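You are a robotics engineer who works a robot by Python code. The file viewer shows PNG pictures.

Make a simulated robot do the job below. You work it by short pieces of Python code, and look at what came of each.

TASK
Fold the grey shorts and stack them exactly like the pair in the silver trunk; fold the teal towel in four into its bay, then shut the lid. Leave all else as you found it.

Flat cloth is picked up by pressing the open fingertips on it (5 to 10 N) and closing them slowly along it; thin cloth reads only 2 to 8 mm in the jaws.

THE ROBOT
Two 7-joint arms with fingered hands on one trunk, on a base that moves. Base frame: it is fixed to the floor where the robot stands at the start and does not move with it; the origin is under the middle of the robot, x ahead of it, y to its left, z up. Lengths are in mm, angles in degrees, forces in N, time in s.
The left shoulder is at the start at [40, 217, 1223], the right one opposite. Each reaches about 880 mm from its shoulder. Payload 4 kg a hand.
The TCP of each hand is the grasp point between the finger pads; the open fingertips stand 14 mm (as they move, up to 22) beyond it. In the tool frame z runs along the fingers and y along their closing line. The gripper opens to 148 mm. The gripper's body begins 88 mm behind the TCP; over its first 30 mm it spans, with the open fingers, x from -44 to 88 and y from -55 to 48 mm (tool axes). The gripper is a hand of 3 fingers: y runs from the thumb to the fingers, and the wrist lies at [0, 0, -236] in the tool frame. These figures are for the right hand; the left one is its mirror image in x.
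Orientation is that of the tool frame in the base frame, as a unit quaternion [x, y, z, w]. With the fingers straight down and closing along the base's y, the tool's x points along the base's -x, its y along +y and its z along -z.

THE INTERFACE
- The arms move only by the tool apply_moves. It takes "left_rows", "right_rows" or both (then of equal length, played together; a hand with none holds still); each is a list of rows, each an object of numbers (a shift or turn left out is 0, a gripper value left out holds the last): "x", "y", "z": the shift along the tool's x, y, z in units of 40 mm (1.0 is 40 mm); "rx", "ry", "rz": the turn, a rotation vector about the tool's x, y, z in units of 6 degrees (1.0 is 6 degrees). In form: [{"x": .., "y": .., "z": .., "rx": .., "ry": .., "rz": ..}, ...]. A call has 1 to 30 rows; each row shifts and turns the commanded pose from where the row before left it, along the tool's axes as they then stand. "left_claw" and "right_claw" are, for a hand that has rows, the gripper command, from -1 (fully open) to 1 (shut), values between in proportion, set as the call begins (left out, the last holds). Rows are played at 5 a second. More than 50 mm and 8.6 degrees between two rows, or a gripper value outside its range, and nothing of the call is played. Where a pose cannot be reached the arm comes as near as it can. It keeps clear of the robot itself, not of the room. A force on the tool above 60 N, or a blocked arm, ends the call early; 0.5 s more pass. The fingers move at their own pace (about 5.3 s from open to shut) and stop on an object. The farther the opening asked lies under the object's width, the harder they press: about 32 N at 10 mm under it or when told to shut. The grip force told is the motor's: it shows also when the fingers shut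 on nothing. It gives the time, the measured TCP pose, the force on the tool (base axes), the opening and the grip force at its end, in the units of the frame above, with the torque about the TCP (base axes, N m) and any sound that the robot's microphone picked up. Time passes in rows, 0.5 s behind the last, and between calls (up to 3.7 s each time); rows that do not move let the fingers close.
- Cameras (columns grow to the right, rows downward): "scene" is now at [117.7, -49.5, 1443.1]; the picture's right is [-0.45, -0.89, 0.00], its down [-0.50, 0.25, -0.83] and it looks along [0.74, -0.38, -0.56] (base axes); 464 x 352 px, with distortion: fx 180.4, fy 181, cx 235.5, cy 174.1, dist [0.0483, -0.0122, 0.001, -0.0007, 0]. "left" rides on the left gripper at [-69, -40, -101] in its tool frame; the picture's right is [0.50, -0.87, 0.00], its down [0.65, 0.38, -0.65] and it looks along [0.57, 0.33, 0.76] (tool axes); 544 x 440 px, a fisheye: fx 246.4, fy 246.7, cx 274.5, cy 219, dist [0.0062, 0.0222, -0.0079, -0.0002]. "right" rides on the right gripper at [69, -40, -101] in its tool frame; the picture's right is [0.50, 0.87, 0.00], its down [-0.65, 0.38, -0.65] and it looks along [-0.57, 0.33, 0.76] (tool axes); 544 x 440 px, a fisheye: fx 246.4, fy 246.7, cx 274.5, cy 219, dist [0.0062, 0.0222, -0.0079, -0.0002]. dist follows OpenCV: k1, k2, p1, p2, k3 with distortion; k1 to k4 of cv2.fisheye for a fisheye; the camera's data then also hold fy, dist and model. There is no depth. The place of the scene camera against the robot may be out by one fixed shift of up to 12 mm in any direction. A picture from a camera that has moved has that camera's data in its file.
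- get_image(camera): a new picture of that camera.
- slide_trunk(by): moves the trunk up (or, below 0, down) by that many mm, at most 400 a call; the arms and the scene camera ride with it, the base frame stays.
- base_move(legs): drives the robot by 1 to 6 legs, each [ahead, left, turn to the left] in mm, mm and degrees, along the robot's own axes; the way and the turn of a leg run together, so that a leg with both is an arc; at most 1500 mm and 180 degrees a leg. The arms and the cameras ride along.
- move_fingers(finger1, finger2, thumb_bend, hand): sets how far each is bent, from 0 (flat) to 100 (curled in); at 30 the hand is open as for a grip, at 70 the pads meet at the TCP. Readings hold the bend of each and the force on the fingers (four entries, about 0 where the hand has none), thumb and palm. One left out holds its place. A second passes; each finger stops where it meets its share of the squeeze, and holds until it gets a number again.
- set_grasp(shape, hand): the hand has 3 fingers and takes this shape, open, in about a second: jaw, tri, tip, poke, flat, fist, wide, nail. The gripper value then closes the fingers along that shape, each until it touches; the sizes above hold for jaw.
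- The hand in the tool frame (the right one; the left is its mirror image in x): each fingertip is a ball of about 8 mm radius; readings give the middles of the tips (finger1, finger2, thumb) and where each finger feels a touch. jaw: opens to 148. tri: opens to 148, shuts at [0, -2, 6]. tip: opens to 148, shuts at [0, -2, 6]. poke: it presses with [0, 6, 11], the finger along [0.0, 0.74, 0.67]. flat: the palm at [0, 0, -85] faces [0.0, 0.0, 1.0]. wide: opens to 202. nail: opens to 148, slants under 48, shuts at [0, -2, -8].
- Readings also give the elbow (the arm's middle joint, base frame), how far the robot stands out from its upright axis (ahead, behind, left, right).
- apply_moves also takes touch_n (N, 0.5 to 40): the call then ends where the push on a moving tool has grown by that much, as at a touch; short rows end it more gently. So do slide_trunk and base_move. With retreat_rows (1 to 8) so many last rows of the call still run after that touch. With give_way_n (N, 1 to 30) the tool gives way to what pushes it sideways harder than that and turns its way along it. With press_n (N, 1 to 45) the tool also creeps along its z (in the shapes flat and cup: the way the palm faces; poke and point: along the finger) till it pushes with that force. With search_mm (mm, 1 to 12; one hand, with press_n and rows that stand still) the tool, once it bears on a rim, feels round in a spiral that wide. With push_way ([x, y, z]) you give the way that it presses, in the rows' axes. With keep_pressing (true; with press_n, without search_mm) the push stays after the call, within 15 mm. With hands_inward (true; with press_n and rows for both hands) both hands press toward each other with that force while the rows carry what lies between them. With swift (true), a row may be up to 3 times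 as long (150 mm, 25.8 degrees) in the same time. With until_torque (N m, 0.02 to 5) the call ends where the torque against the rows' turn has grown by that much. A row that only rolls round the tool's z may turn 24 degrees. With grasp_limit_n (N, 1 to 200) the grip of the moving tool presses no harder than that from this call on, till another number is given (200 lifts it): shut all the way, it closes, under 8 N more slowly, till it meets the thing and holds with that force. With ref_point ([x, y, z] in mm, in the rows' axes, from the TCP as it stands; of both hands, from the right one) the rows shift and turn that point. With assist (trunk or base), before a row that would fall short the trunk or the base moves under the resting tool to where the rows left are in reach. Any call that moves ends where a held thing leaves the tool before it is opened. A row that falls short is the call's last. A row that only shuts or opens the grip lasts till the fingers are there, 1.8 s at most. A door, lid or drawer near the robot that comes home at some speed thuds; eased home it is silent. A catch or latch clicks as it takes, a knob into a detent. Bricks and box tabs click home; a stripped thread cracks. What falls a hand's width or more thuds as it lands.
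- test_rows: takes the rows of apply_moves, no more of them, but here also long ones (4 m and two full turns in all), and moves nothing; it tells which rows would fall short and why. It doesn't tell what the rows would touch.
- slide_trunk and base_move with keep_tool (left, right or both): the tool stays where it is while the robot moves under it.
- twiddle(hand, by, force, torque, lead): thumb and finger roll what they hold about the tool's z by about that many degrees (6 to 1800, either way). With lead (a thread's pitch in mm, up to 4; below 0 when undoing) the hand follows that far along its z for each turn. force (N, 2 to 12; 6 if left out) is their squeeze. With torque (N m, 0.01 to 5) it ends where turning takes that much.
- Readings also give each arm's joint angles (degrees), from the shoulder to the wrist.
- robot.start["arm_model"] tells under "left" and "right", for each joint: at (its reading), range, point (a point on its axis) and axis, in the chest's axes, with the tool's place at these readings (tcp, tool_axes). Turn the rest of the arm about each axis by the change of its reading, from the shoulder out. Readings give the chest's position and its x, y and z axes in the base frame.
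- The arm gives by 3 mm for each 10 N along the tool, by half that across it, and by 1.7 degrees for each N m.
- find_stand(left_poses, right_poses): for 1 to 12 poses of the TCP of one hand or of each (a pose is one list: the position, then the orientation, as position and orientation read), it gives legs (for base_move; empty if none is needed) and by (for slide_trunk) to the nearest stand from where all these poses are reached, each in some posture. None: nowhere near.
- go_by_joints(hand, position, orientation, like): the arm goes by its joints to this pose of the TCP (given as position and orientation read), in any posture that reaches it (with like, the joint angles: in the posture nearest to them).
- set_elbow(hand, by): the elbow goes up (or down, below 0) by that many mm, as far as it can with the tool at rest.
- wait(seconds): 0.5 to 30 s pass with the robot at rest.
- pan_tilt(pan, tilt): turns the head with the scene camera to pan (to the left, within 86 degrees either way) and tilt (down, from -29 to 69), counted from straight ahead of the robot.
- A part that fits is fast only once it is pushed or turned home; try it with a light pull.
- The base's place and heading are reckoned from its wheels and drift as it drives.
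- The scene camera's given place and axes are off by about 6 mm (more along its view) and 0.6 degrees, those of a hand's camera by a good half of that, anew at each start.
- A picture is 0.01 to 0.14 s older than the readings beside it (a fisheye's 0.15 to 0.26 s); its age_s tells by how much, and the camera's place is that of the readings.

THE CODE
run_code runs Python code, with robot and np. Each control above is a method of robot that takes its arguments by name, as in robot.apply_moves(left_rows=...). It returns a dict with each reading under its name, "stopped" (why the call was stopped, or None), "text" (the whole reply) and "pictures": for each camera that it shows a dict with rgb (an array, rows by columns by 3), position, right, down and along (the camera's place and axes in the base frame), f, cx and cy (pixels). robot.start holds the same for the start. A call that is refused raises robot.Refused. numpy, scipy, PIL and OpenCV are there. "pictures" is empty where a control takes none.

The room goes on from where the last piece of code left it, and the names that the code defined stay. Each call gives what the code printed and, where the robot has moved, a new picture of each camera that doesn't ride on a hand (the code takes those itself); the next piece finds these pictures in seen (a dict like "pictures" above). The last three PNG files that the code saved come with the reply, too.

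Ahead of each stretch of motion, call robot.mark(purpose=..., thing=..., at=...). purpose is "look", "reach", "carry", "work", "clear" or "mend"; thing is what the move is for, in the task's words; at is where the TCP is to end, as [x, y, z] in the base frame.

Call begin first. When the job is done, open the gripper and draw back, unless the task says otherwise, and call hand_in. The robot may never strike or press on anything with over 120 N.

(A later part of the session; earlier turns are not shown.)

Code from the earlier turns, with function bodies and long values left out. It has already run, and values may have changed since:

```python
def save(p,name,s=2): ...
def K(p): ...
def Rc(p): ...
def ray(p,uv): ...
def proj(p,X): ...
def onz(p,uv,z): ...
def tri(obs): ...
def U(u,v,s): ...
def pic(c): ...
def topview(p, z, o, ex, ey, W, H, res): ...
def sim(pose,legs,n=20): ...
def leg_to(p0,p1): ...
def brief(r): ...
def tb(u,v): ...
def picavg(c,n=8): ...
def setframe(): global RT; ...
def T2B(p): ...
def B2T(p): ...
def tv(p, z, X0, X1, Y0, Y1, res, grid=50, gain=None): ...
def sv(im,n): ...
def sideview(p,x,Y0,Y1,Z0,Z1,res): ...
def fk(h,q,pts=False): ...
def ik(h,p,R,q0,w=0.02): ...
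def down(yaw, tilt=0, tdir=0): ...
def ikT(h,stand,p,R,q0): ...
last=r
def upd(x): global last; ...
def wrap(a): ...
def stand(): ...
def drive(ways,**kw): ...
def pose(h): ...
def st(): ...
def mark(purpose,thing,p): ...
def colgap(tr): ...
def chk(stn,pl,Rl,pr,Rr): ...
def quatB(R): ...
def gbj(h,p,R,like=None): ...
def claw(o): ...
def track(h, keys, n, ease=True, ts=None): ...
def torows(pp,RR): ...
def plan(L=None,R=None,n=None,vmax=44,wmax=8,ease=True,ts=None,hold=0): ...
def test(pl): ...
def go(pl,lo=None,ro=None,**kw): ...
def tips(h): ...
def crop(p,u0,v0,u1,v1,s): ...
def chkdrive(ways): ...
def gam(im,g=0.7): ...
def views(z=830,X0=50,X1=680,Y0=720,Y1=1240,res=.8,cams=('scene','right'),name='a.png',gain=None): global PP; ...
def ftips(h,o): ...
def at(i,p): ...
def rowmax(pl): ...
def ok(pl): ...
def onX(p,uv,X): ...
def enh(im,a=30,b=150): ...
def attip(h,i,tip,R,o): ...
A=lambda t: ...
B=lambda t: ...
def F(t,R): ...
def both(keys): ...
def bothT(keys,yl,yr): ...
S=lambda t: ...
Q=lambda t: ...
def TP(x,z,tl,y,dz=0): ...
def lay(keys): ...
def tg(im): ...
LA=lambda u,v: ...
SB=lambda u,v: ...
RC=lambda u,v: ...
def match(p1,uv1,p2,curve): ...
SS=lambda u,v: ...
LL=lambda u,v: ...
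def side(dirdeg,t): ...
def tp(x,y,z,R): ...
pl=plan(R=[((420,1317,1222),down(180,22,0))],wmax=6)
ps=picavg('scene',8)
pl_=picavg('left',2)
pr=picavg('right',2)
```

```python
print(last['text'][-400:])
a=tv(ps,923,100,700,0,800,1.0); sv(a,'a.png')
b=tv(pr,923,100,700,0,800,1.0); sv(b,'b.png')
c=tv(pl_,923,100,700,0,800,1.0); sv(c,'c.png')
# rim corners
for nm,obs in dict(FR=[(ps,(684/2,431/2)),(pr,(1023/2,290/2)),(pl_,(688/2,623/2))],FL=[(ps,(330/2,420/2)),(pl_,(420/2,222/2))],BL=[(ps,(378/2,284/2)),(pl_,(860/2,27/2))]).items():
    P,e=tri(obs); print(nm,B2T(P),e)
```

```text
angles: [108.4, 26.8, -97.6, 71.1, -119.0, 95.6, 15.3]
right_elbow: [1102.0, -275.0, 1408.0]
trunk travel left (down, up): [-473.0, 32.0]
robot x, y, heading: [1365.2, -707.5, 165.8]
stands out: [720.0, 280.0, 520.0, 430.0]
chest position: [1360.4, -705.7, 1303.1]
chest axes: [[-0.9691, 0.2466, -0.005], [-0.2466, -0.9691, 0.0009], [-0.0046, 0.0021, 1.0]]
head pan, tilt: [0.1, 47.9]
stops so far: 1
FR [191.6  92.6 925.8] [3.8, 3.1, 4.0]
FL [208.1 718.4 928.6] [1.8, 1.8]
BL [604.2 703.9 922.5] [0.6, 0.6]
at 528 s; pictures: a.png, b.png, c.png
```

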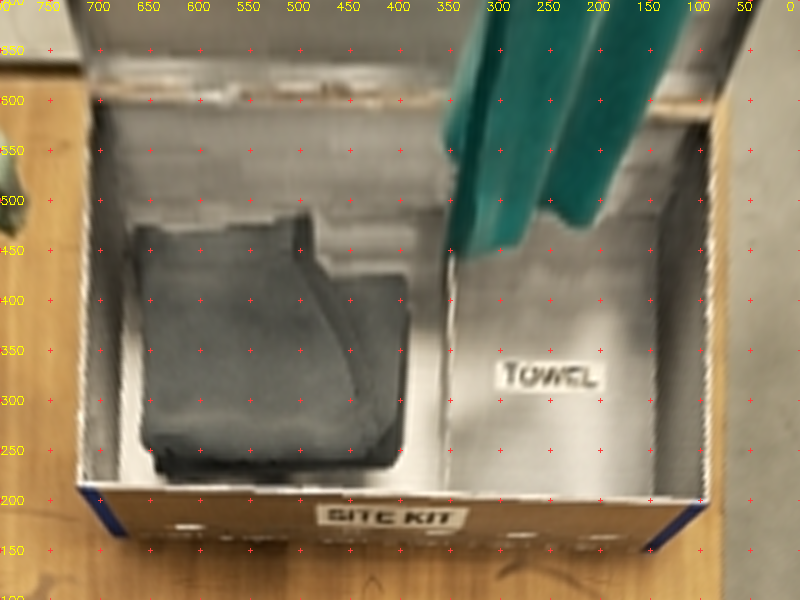

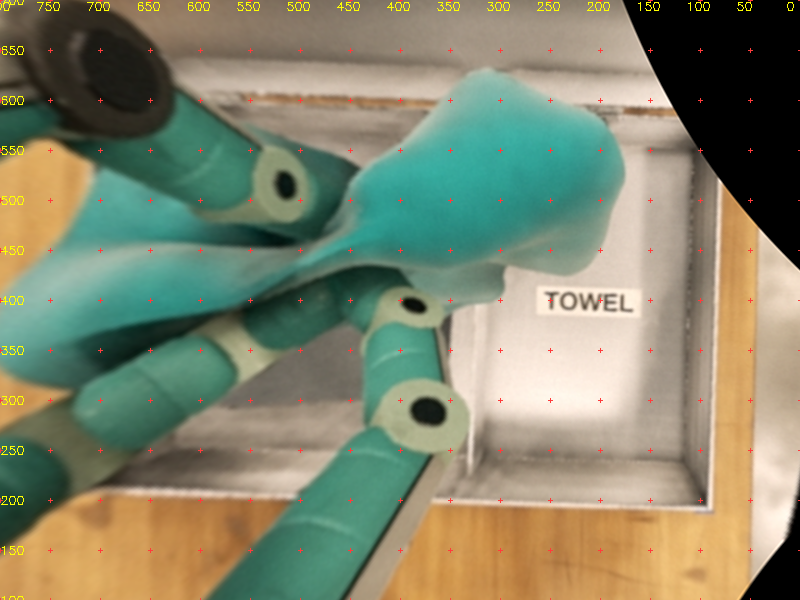

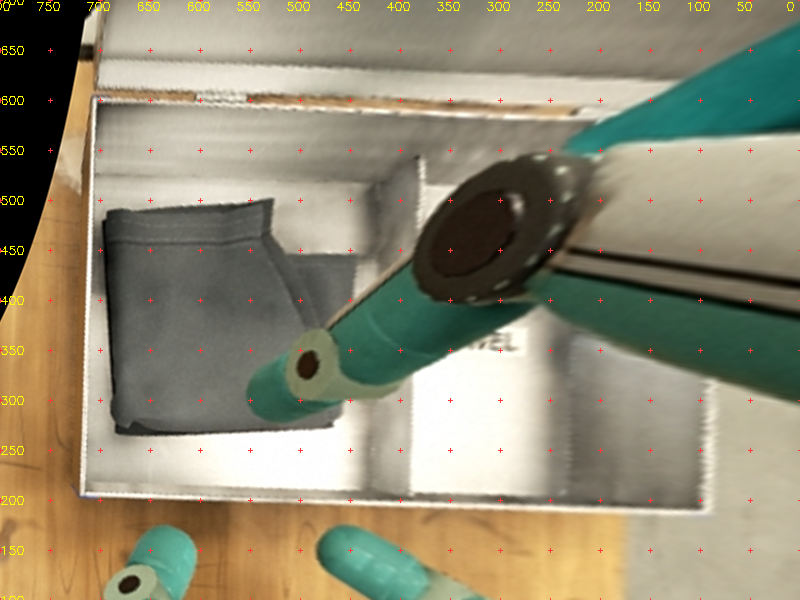

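```python
sv(gam(crop(ps,240,70,340,180,8),0.6),'a.png')
for X in (410,433,460):
    print(X,[onX(ps,uv,X).round() for uv in [(272.75,99.4),(313.1,96.9),(261.25,165.6),(266,165.3),(293.5,160.6),(258.7,146)]])
sv(gam(crop(pl_,420,200,544,380,5),0.6),'c.png')
P,e=tri([(ps,(258.7,146)),(pl_,(420+145/5,200+90/5))]); print(B2T(P),e)
P,e=tri([(ps,(272.75,99.4)),(pl_,(420+365/5,200+700/5))]); print(B2T(P),e)
```

```text
410 [array([ 410.,  354., 1238.]), array([ 410.,  235., 1245.]), array([410., 358., 953.]), array([410., 338., 955.]), array([410., 230., 983.]), array([ 410.,  379., 1058.])]
433 [array([ 433.,  349., 1227.]), array([ 433.,  226., 1234.]), array([433., 353., 930.]), array([433., 333., 932.]), array([433., 220., 961.]), array([ 433.,  375., 1040.])]
460 [array([ 460.,  344., 1214.]), array([ 460.,  214., 1221.]), array([460., 348., 902.]), array([460., 326., 904.]), array([460., 208., 935.]), array([ 460.,  371., 1017.])]
[ 476.4  368.  1012. ] [6.3, 6.3]
[ 400.2  355.8 1242.4] [0.4, 0.4]
at 528 s; pictures: a.png, c.png
```

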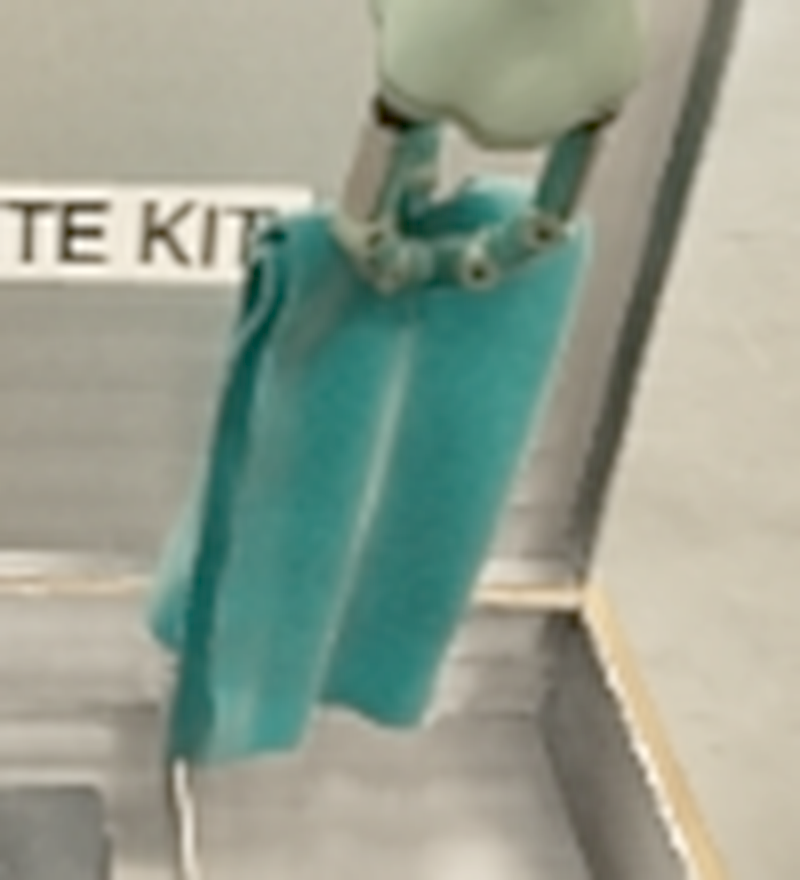

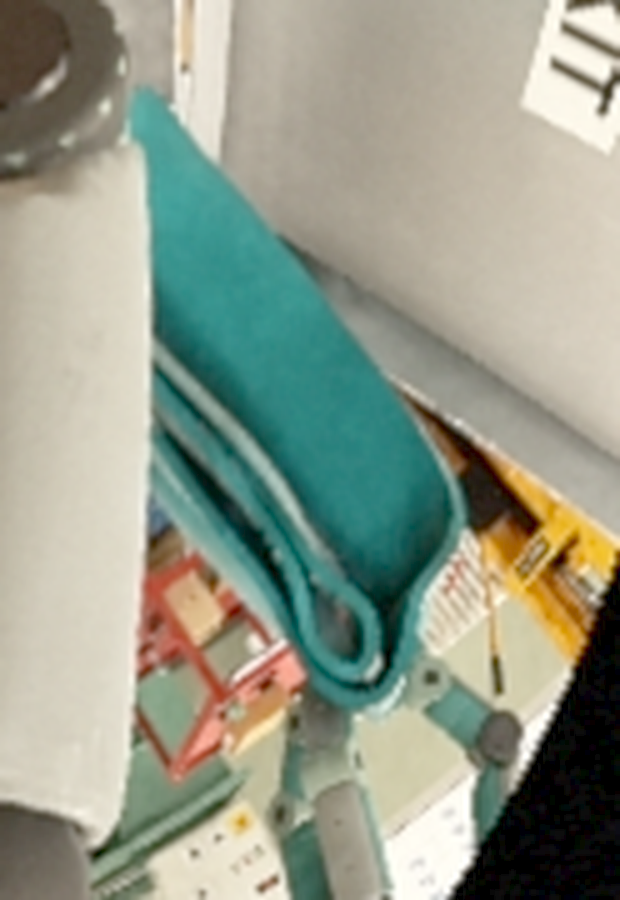

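```python
pl=plan(R=[((492,214,1200),down(173,31,-1.5)),((515,209,1165),down(171,35,-1.5)),((546,207,1104),down(170,38,-1.5))],n=13)
if ok(pl):
    mark('carry','teal towel into its bay',(546,207,1104))
    x=go(pl); st()
    ps=picavg('scene',8); sv(gam(crop(ps,220,90,350,240,6),0.7),'a.png')
    pl_=picavg('left',2); save(pl_,'c.png',2)
    pr=picavg('right',2); save(pr,'b.png',2)
```

```text
rows {'right_rows': 13} {'right_rows': (np.float64(21.4), np.float64(2.5))} 
t 532.1 stand [-243.8  460.3    0.5] chest z 1303.1 sound None
left [ 240.8  685.4 1170. ] z [0.21, 0.0, -0.98] yaw 180 F [ 0.4  0.  -0.4] open 49.9 grip 0.1 q [128.0, 42.0, -123.0, 115.0, -102.0, 82.0, 41.0]
right [ 545.6  208.6 1104.1] z [0.61, -0.02, -0.79] yaw 168 F [ 0.9 -0.4  0.6] open 9.6 grip 32.1 q [90.0, 27.0, -92.0, 55.0, -129.0, 66.0, 28.0]
at 536 s; pictures: scene, a.png, c.png, b.png
```

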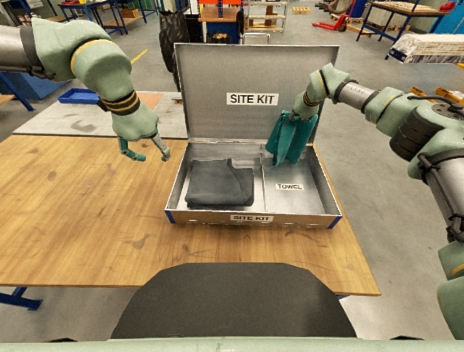

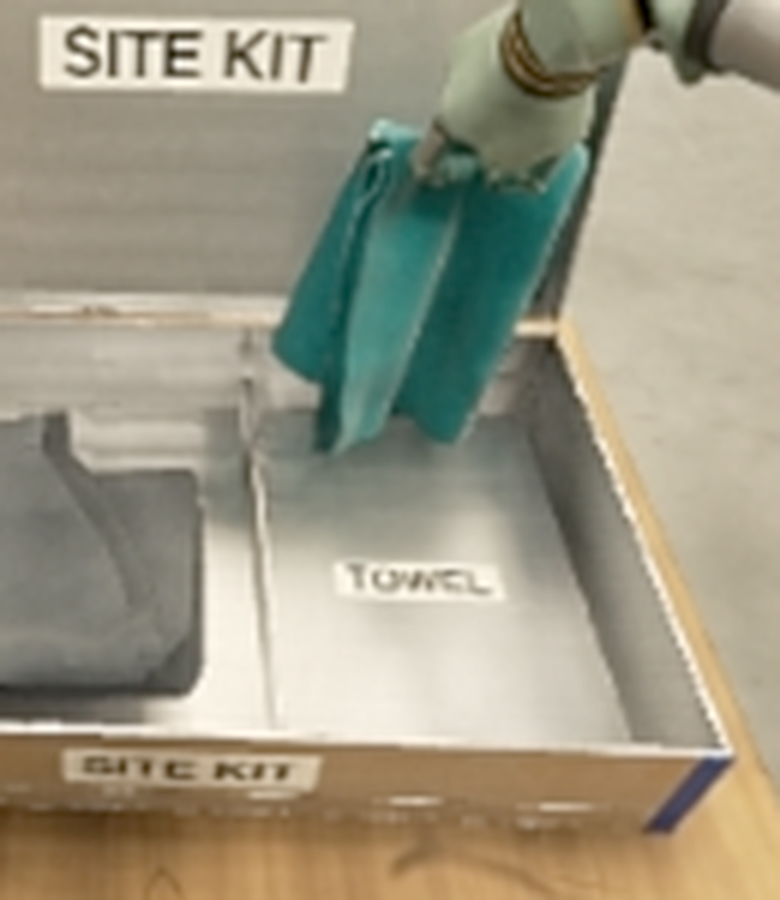

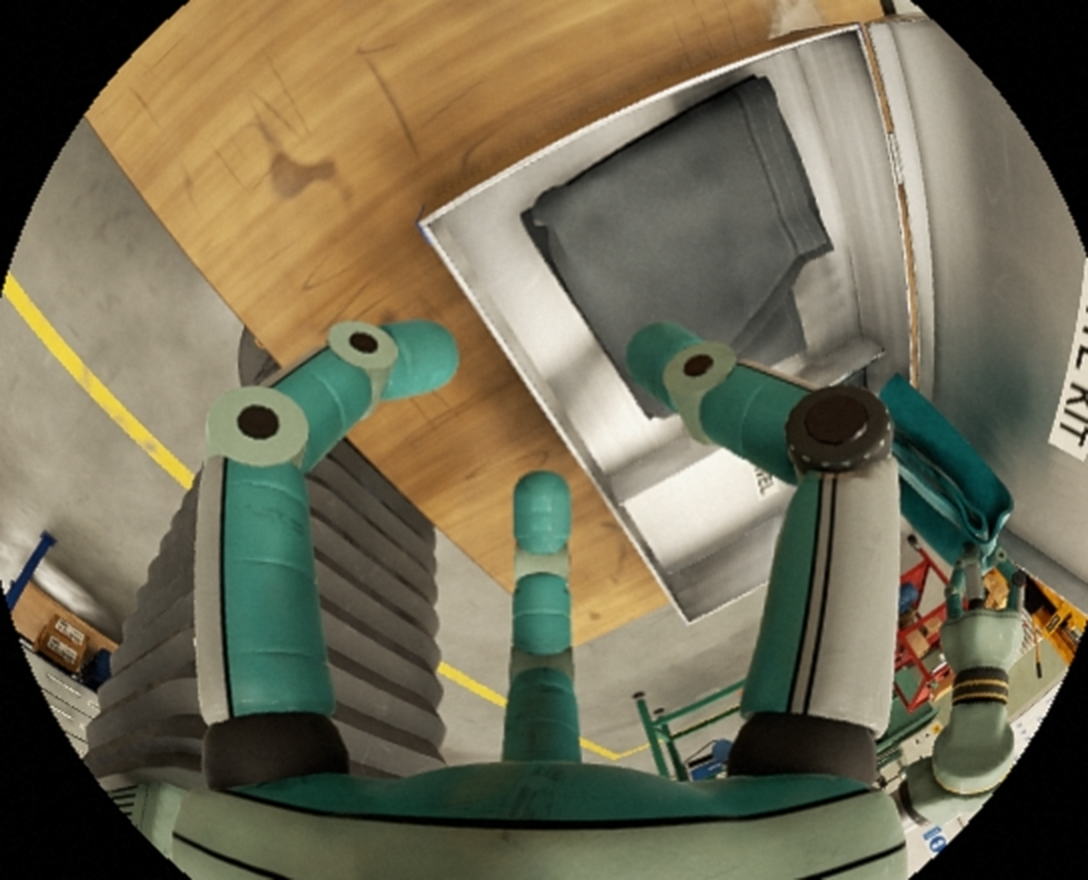

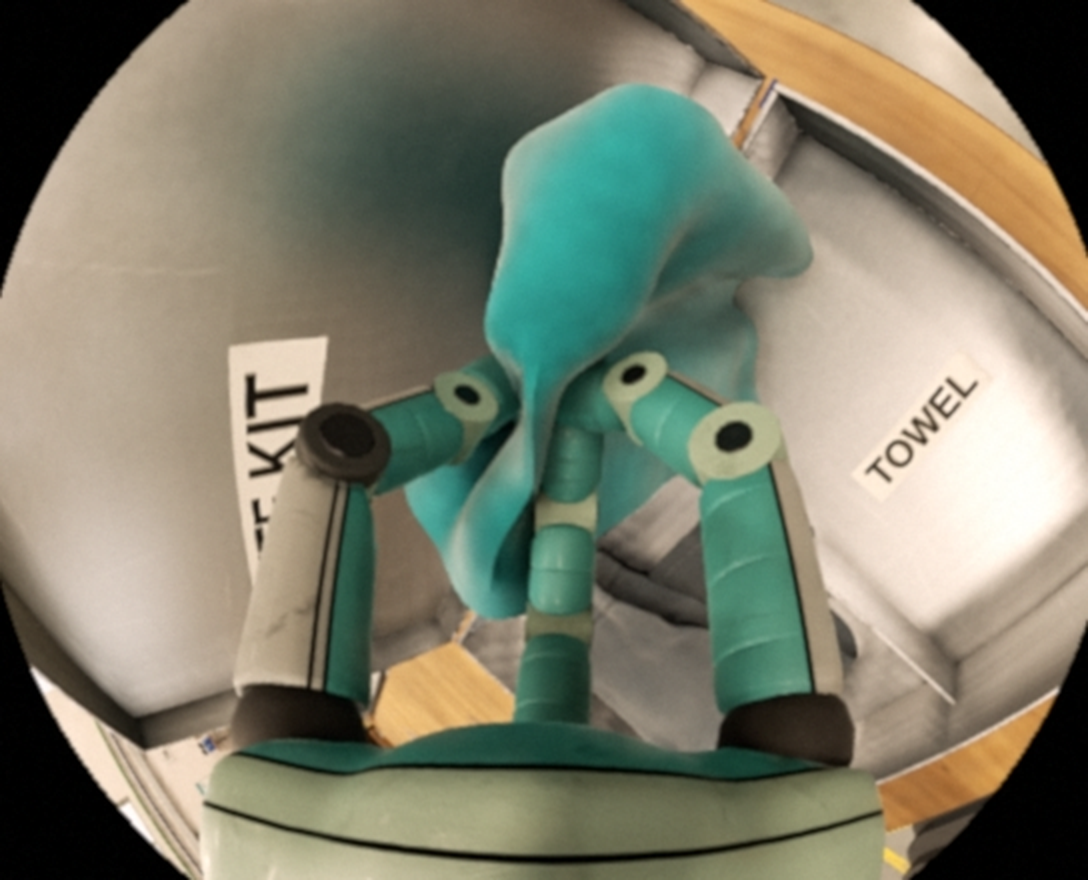

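```python
P,e=tri([(ps,(295.8,163.8)),(pr,(405,131))]); print('RB',B2T(P),e)
P,e=tri([(ps,(265.5,148.3)),(pl_,(448.5,187.5))]); print('flare',B2T(P),e)
for z in (826,836,846): print(z,B2T(onz(ps,(273,165.8),z)),B2T(onz(ps,(276,165.5),z)),B2T(onz(ps,(283,162),z)),B2T(onz(ps,(295.8,163.8),z)))
sv(tv(ps,824,150,700,50,400,0.6),'a.png'); sv(tv(pr,824,150,700,50,400,0.6),'b.png')
```

```text
RB [529.1 161.1 846.3] [0.1, 0.1]
flare [573.1 317.9 910.4] [0.2, 0.2]
826 [533.8 272.5 826. ] [536.2 256.7 826. ] [562.4 216.1 826. ] [549.4 151.6 826. ]
836 [524.  275.3 836. ] [526.3 259.7 836. ] [552.1 219.7 836. ] [539.4 156.2 836. ]
846 [514.2 278.2 846. ] [516.5 262.8 846. ] [541.9 223.4 846. ] [529.3 160.9 846. ]
at 536 s; pictures: a.png, b.png
```

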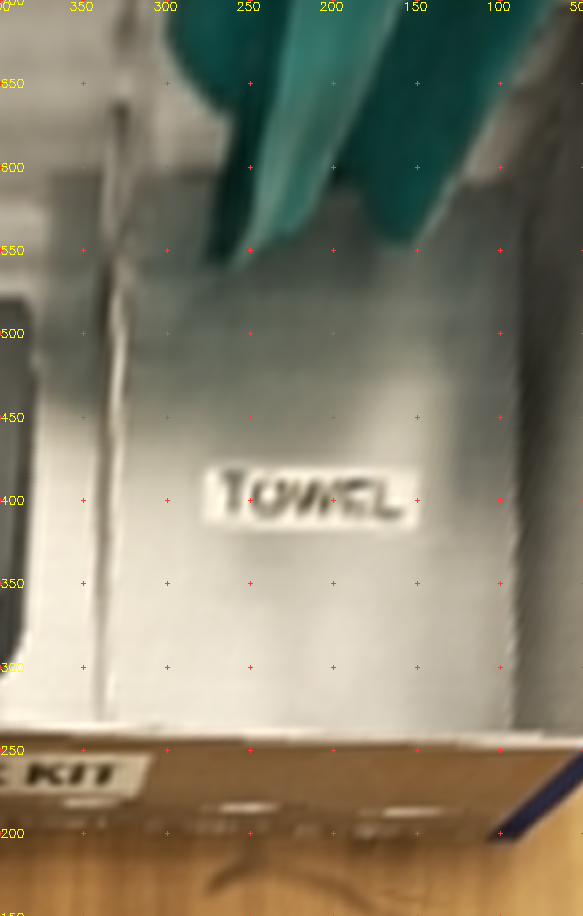

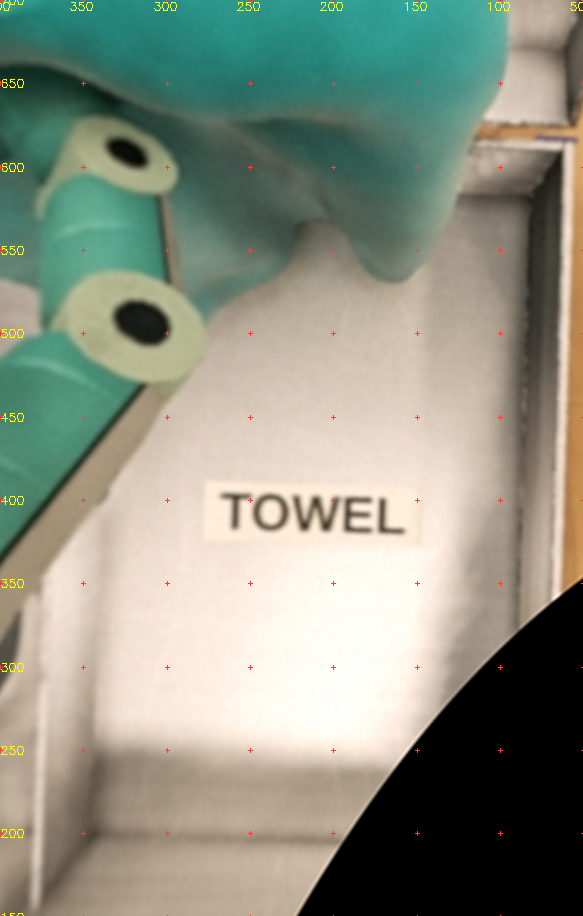

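```python
K=[((544,207,1089),down(170,38,-1.5)),((519,208,1075),down(170,38,-1.5)),((461,209,1037),down(169,37,-1.5)),((398,211,986),down(168,34,-1.5))]
pl=plan(R=K,n=13)
if ok(pl):
    mark('carry','teal towel: lay it flat in its bay',(286,214,856))
    x=go(pl); st()
    ps=picavg('scene',8); sv(gam(crop(ps,220,90,350,240,6),0.7),'a.png')
    pl_=picavg('left',2); sv(gam(crop(pl_,340,150,544,350,5),0.7),'c.png')
    pr=picavg('right',2); save(pr,'b.png',2)
```

```text
rows {'right_rows': 13} {'right_rows': (np.float64(19.0), np.float64(0.7))} 
t 539.5 stand [-243.8  460.3    0.5] chest z 1303.1 sound None
left [ 240.7  685.  1170.1] z [0.21, 0.0, -0.98] yaw 180 F [ 0.2 -0.5 -0.3] open 49.9 grip 0.0 q [128.0, 42.0, -123.0, 114.0, -102.0, 82.0, 41.0]
right [398.3 210.8 985.7] z [0.56, -0.01, -0.83] yaw 166 F [ 1.1 -0.5  0.5] open 9.6 grip 31.9 q [79.0, 44.0, -96.0, 96.0, -151.0, 71.0, 58.0]
at 540 s; pictures: scene, a.png, c.png, b.png
```

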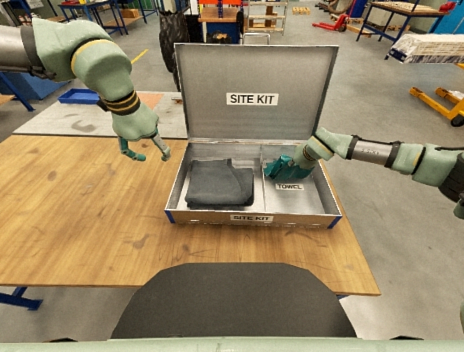

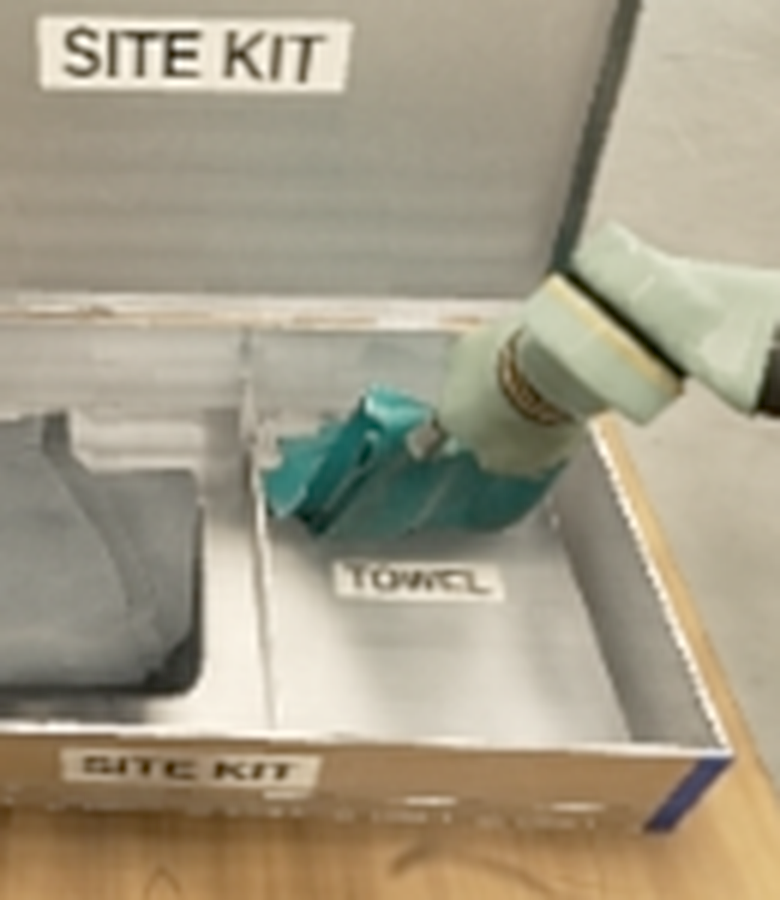

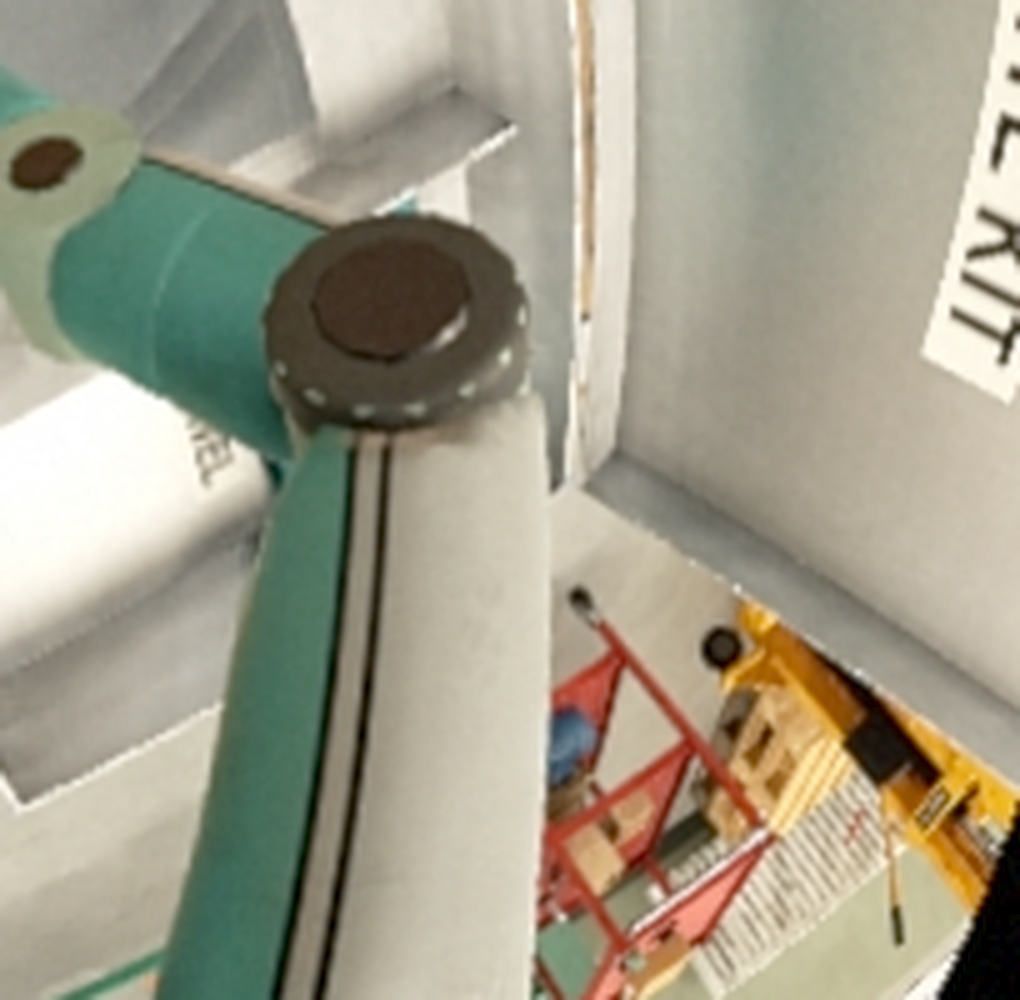

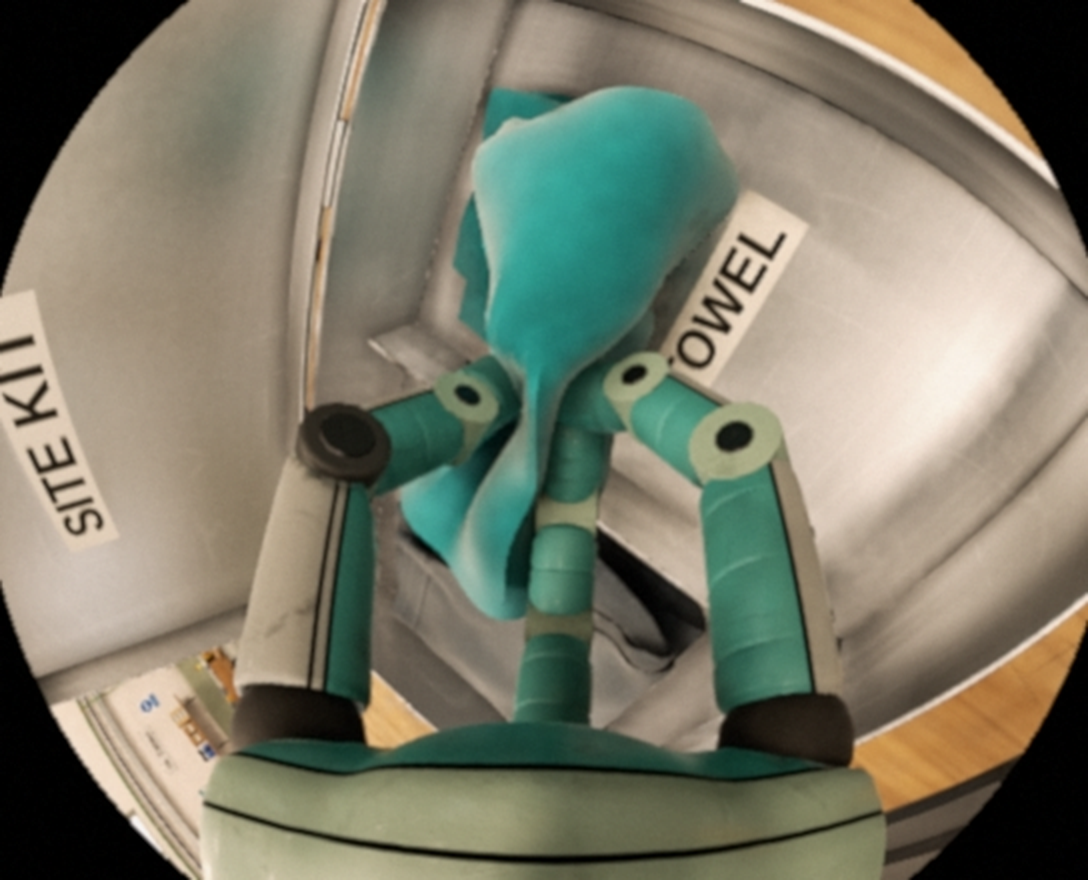

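```python
a=tv(ps,832,330,640,50,400,0.5); b=tv(pr,832,330,640,50,400,0.5)
sv(np.hstack([gam(a,.7),gam(b,.7)]),'a.png')
```

```text
at 540 s; pictures: a.png
```

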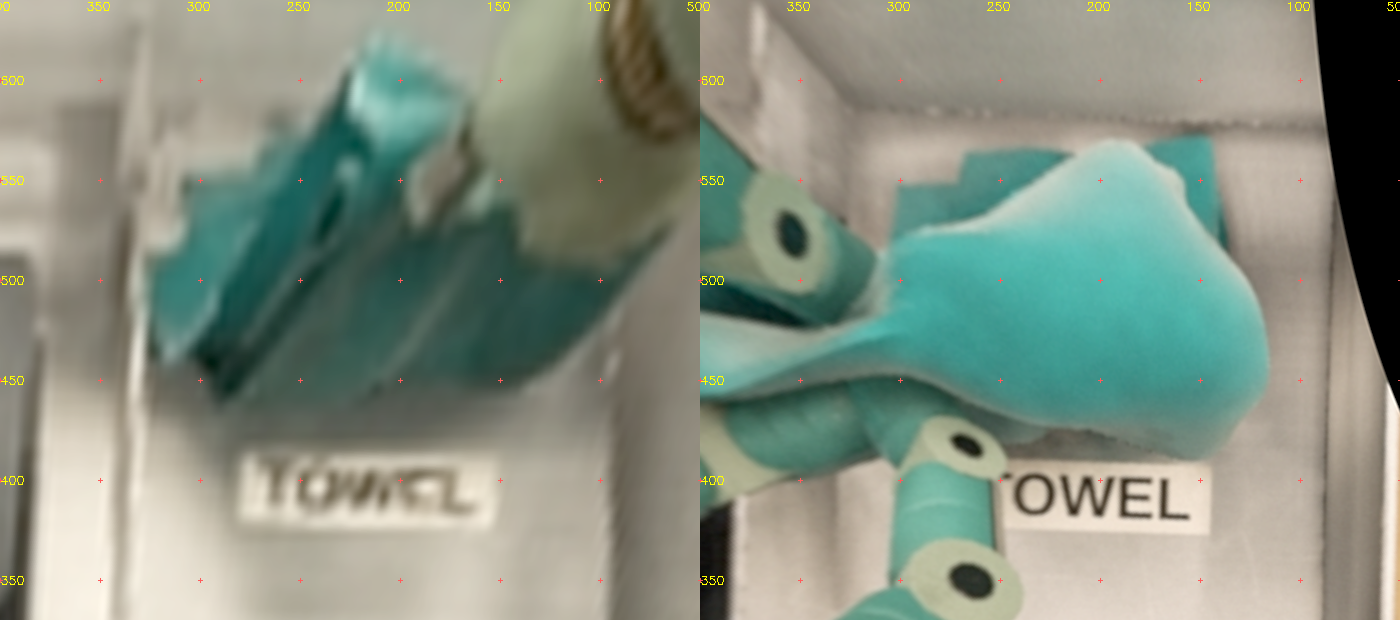

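```python
K=[((344,211,934),down(168,27,-1.5)),((306,211,885),down(168,20,-1.5)),((289,211,858),down(168,16,-1.5))]
pl=plan(R=K,n=12)
if ok(pl):
    x=go(pl); st()
    ps=picavg('scene',8); sv(gam(crop(ps,220,90,350,240,6),0.7),'a.png')
    pr=picavg('right',2); save(pr,'b.png',2)
    a=tv(ps,836,200,640,50,400,0.5); b=tv(pr,836,200,640,50,400,0.5)
    sv(np.hstack([gam(a,.7),gam(b,.7)]),'c.png')
```

```text
rows {'right_rows': 12} {'right_rows': (np.float64(17.9), np.float64(2.0))} 
t 542.6 stand [-243.7  460.4    0.5] chest z 1303.0 sound None
left [ 240.5  685.  1170.1] z [0.21, 0.0, -0.98] yaw 180 F [ 0.9 -0.3 -0.3] open 49.9 grip 0.1 q [128.0, 42.0, -123.0, 114.0, -102.0, 82.0, 41.0]
right [288.3 211.4 859. ] z [0.27, -0.01, -0.96] yaw 168 F [ 1.5 -0.2  2. ] open 9.3 grip 32.2 q [70.0, 44.0, -101.0, 97.0, -145.0, 71.0, 58.0]
at 543 s; pictures: scene, a.png, b.png, c.png
```

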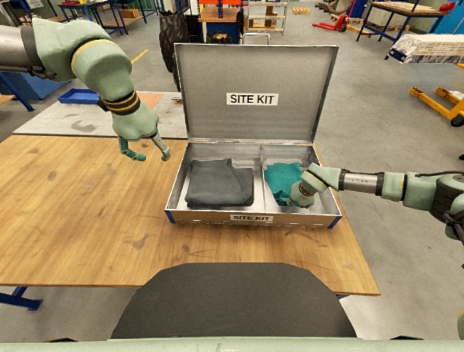

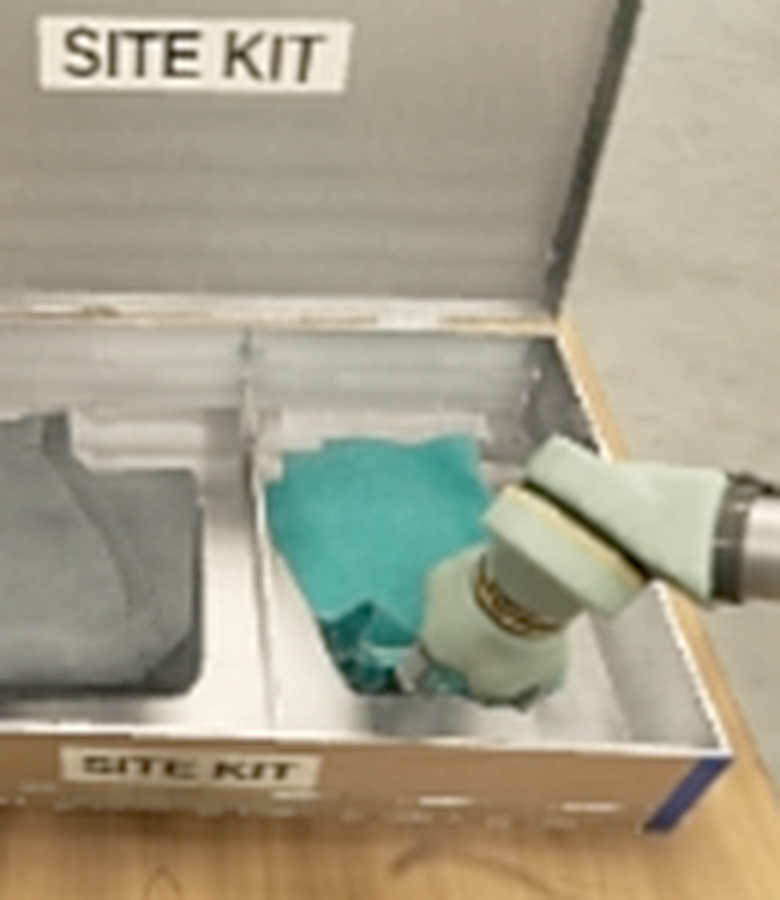

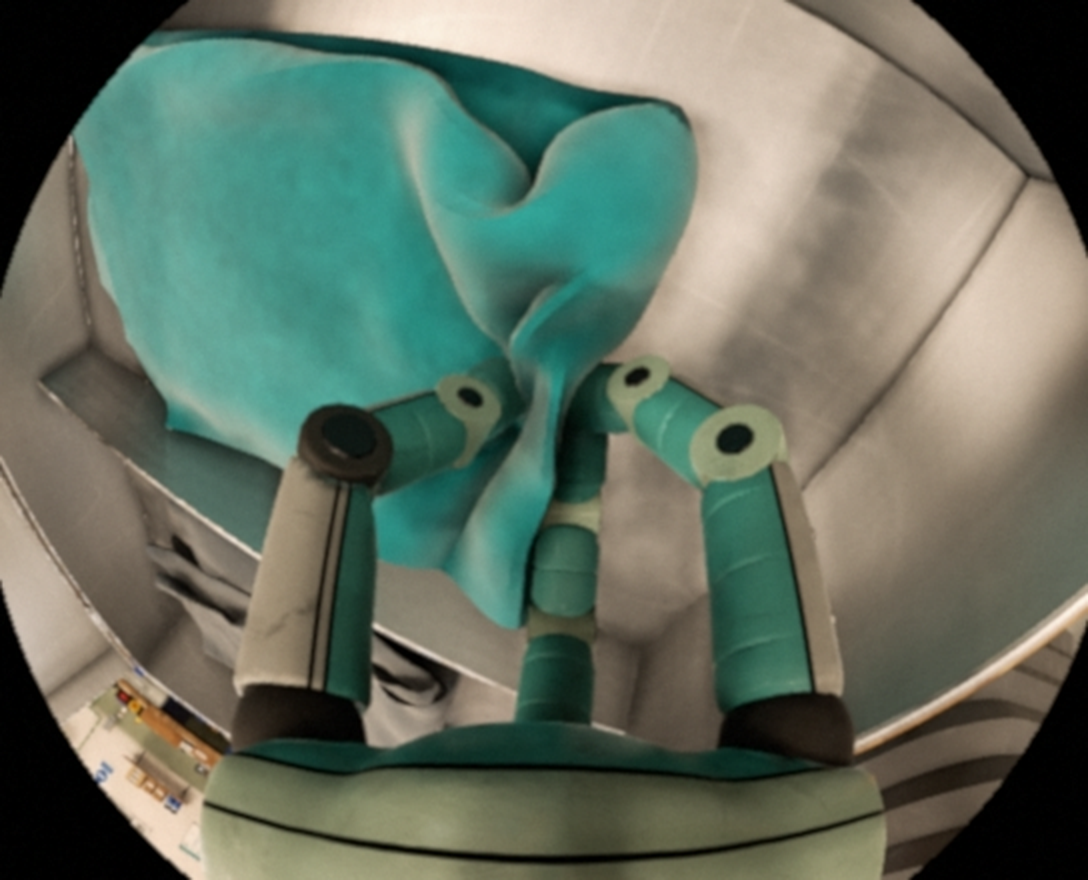

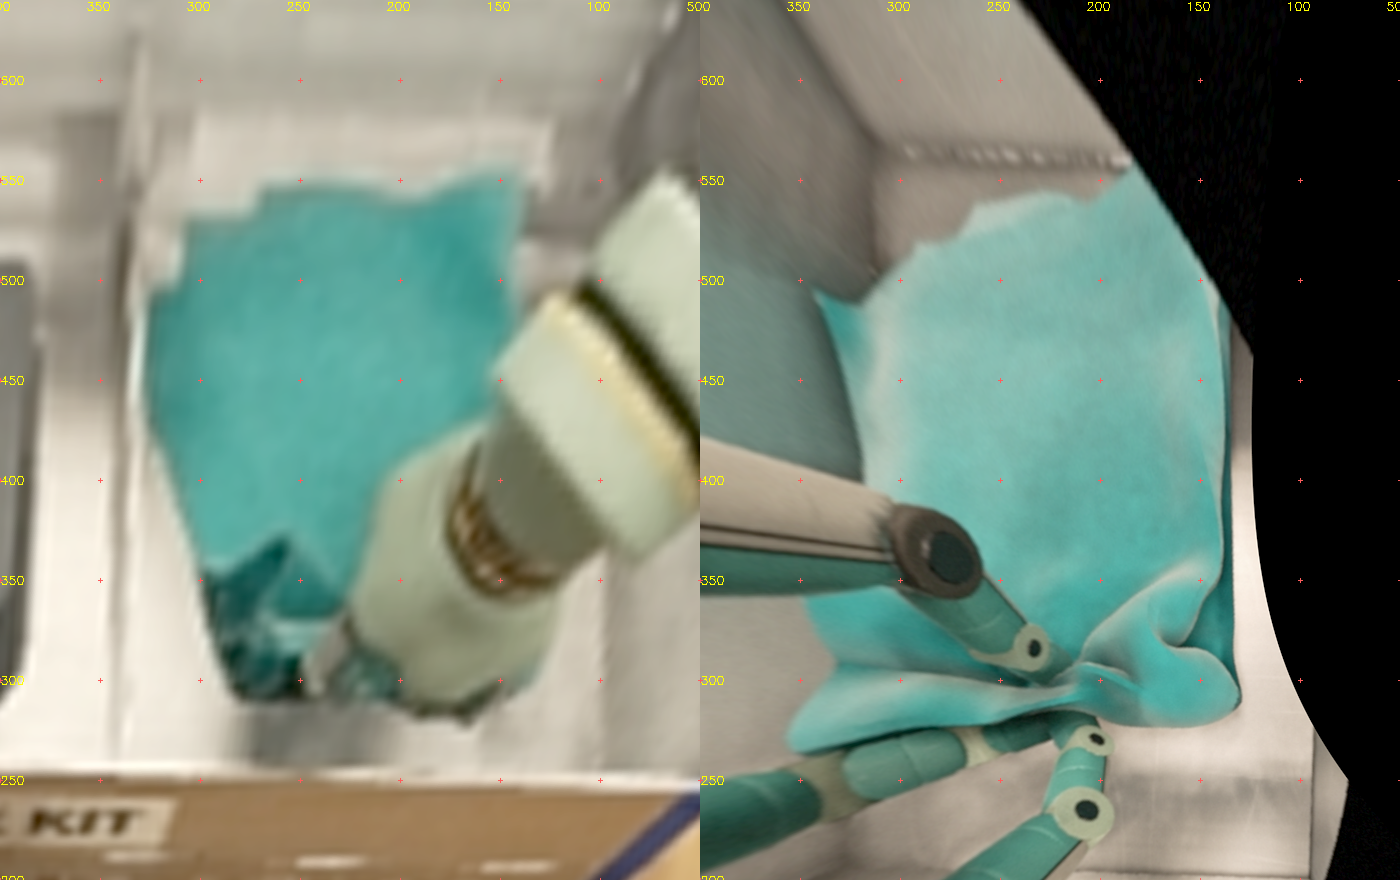

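```python
mark('clear','teal towel: let go of the fold',pose('right')[0])
x=upd(robot.move_fingers(finger1=42,finger2=42,thumb_bend=65,hand='right')); st()
print(tips('right').round(), last['right_bend'])
ps=picavg('scene',8); sv(gam(crop(ps,240,140,350,240,8),0.7),'a.png')
pr=picavg('right',2); save(pr,'b.png',2)
```

```text
t 544.5 stand [-243.8  460.3    0.5] chest z 1303.0 sound None
left [ 240.6  685.  1170.1] z [0.21, 0.0, -0.98] yaw 180 F [ 1.  -0.6 -0.3] open 49.9 grip 0.1 q [128.0, 42.0, -123.0, 114.0, -102.0, 82.0, 41.0]
right [288.6 211.3 858.6] z [0.27, -0.01, -0.96] yaw 168 F [ 0.9 -0.3  0.7] open 55.1 grip 0.0 q [70.0, 44.0, -101.0, 97.0, -144.0, 71.0, 57.0]
[[251. 166. 842.]
 [273. 269. 847.]
 [307. 208. 858.]] [42.0, 42.0, 65.0]
at 545 s; pictures: scene, a.png, b.png
```

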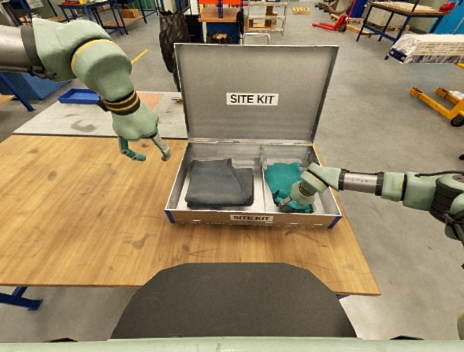

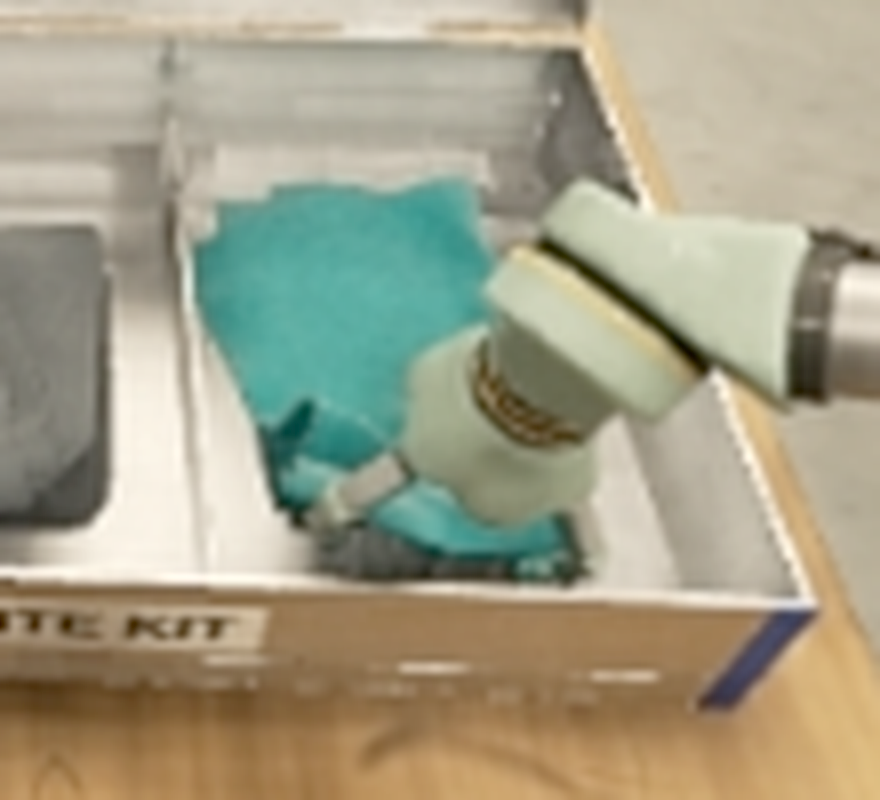

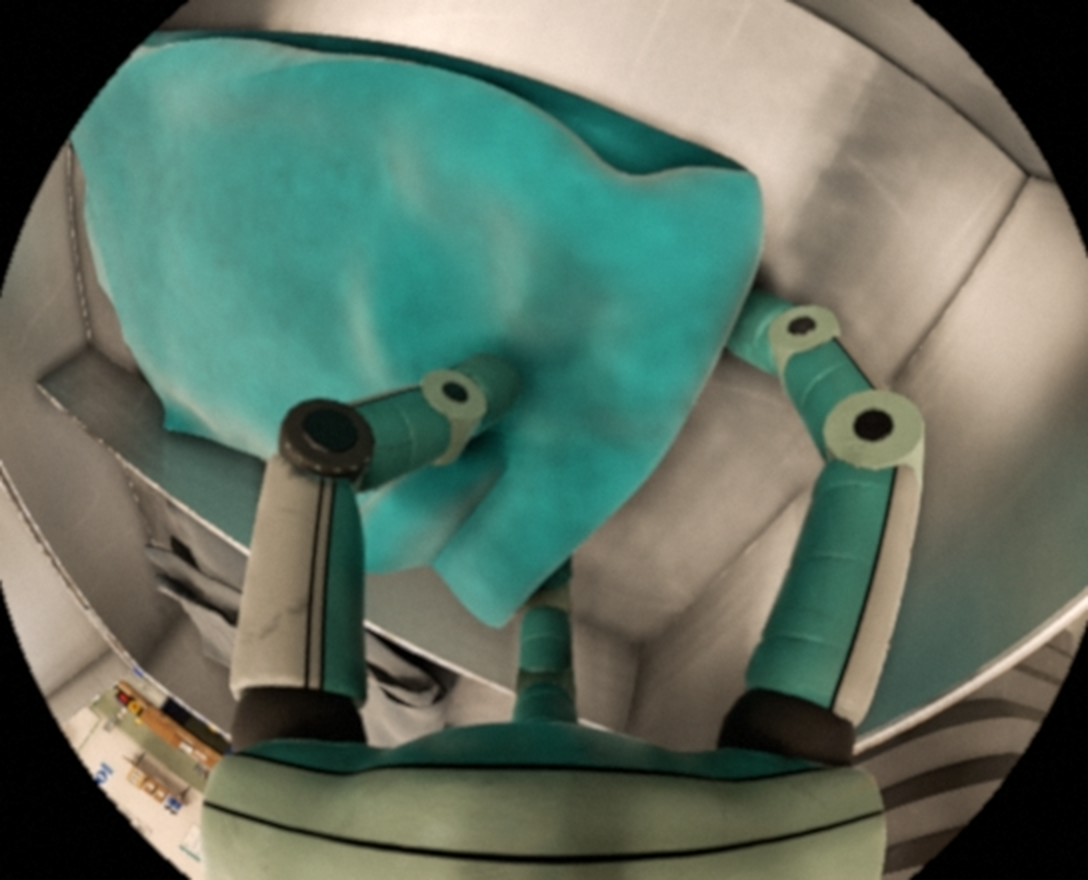

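```python
mark('clear','teal towel: draw the fingers out from under the fold',(270,211,866))
x=upd(robot.move_fingers(finger1=31,finger2=31,thumb_bend=52,hand='right'))
print(tips('right').round(), last['right_bend'],last['right_contact_force'])
pl=plan(R=[((269,211,859),down(179,5,-1.5))],n=5)
if ok(pl):
    x=go(pl); st(); print(tips('right').round())
    ps=picavg('scene',8); sv(gam(crop(ps,240,140,350,240,8),0.7),'a.png')
    pr=picavg('right',2); save(pr,'b.png',2)
```

```text
[[239. 151. 838.]
 [266. 286. 844.]
 [330. 202. 864.]] [31.0, 31.0, 42.0] [-0.5, 0.4, 0.7]
rows {'right_rows': 5} {'right_rows': (np.float64(5.0), np.float64(3.9))} 
t 547.4 stand [-243.8  460.3    0.5] chest z 1303.0 sound None
left [ 240.7  685.1 1170.1] z [0.21, 0.0, -0.98] yaw 180 F [ 0.7 -0.4 -0.1] open 49.9 grip 0.0 q [128.0, 42.0, -123.0, 114.0, -102.0, 82.0, 41.0]
right [270.1 211.4 858.9] z [0.09, -0.0, -1.0] yaw 179 F [0.3 0.1 0.3] open 91.9 grip 0.0 q [74.0, 42.0, -104.0, 92.0, -130.0, 74.0, 37.0]
[[230. 143. 849.]
 [232. 281. 849.]
 [312. 211. 856.]]
at 547 s; pictures: scene, a.png, b.png
```

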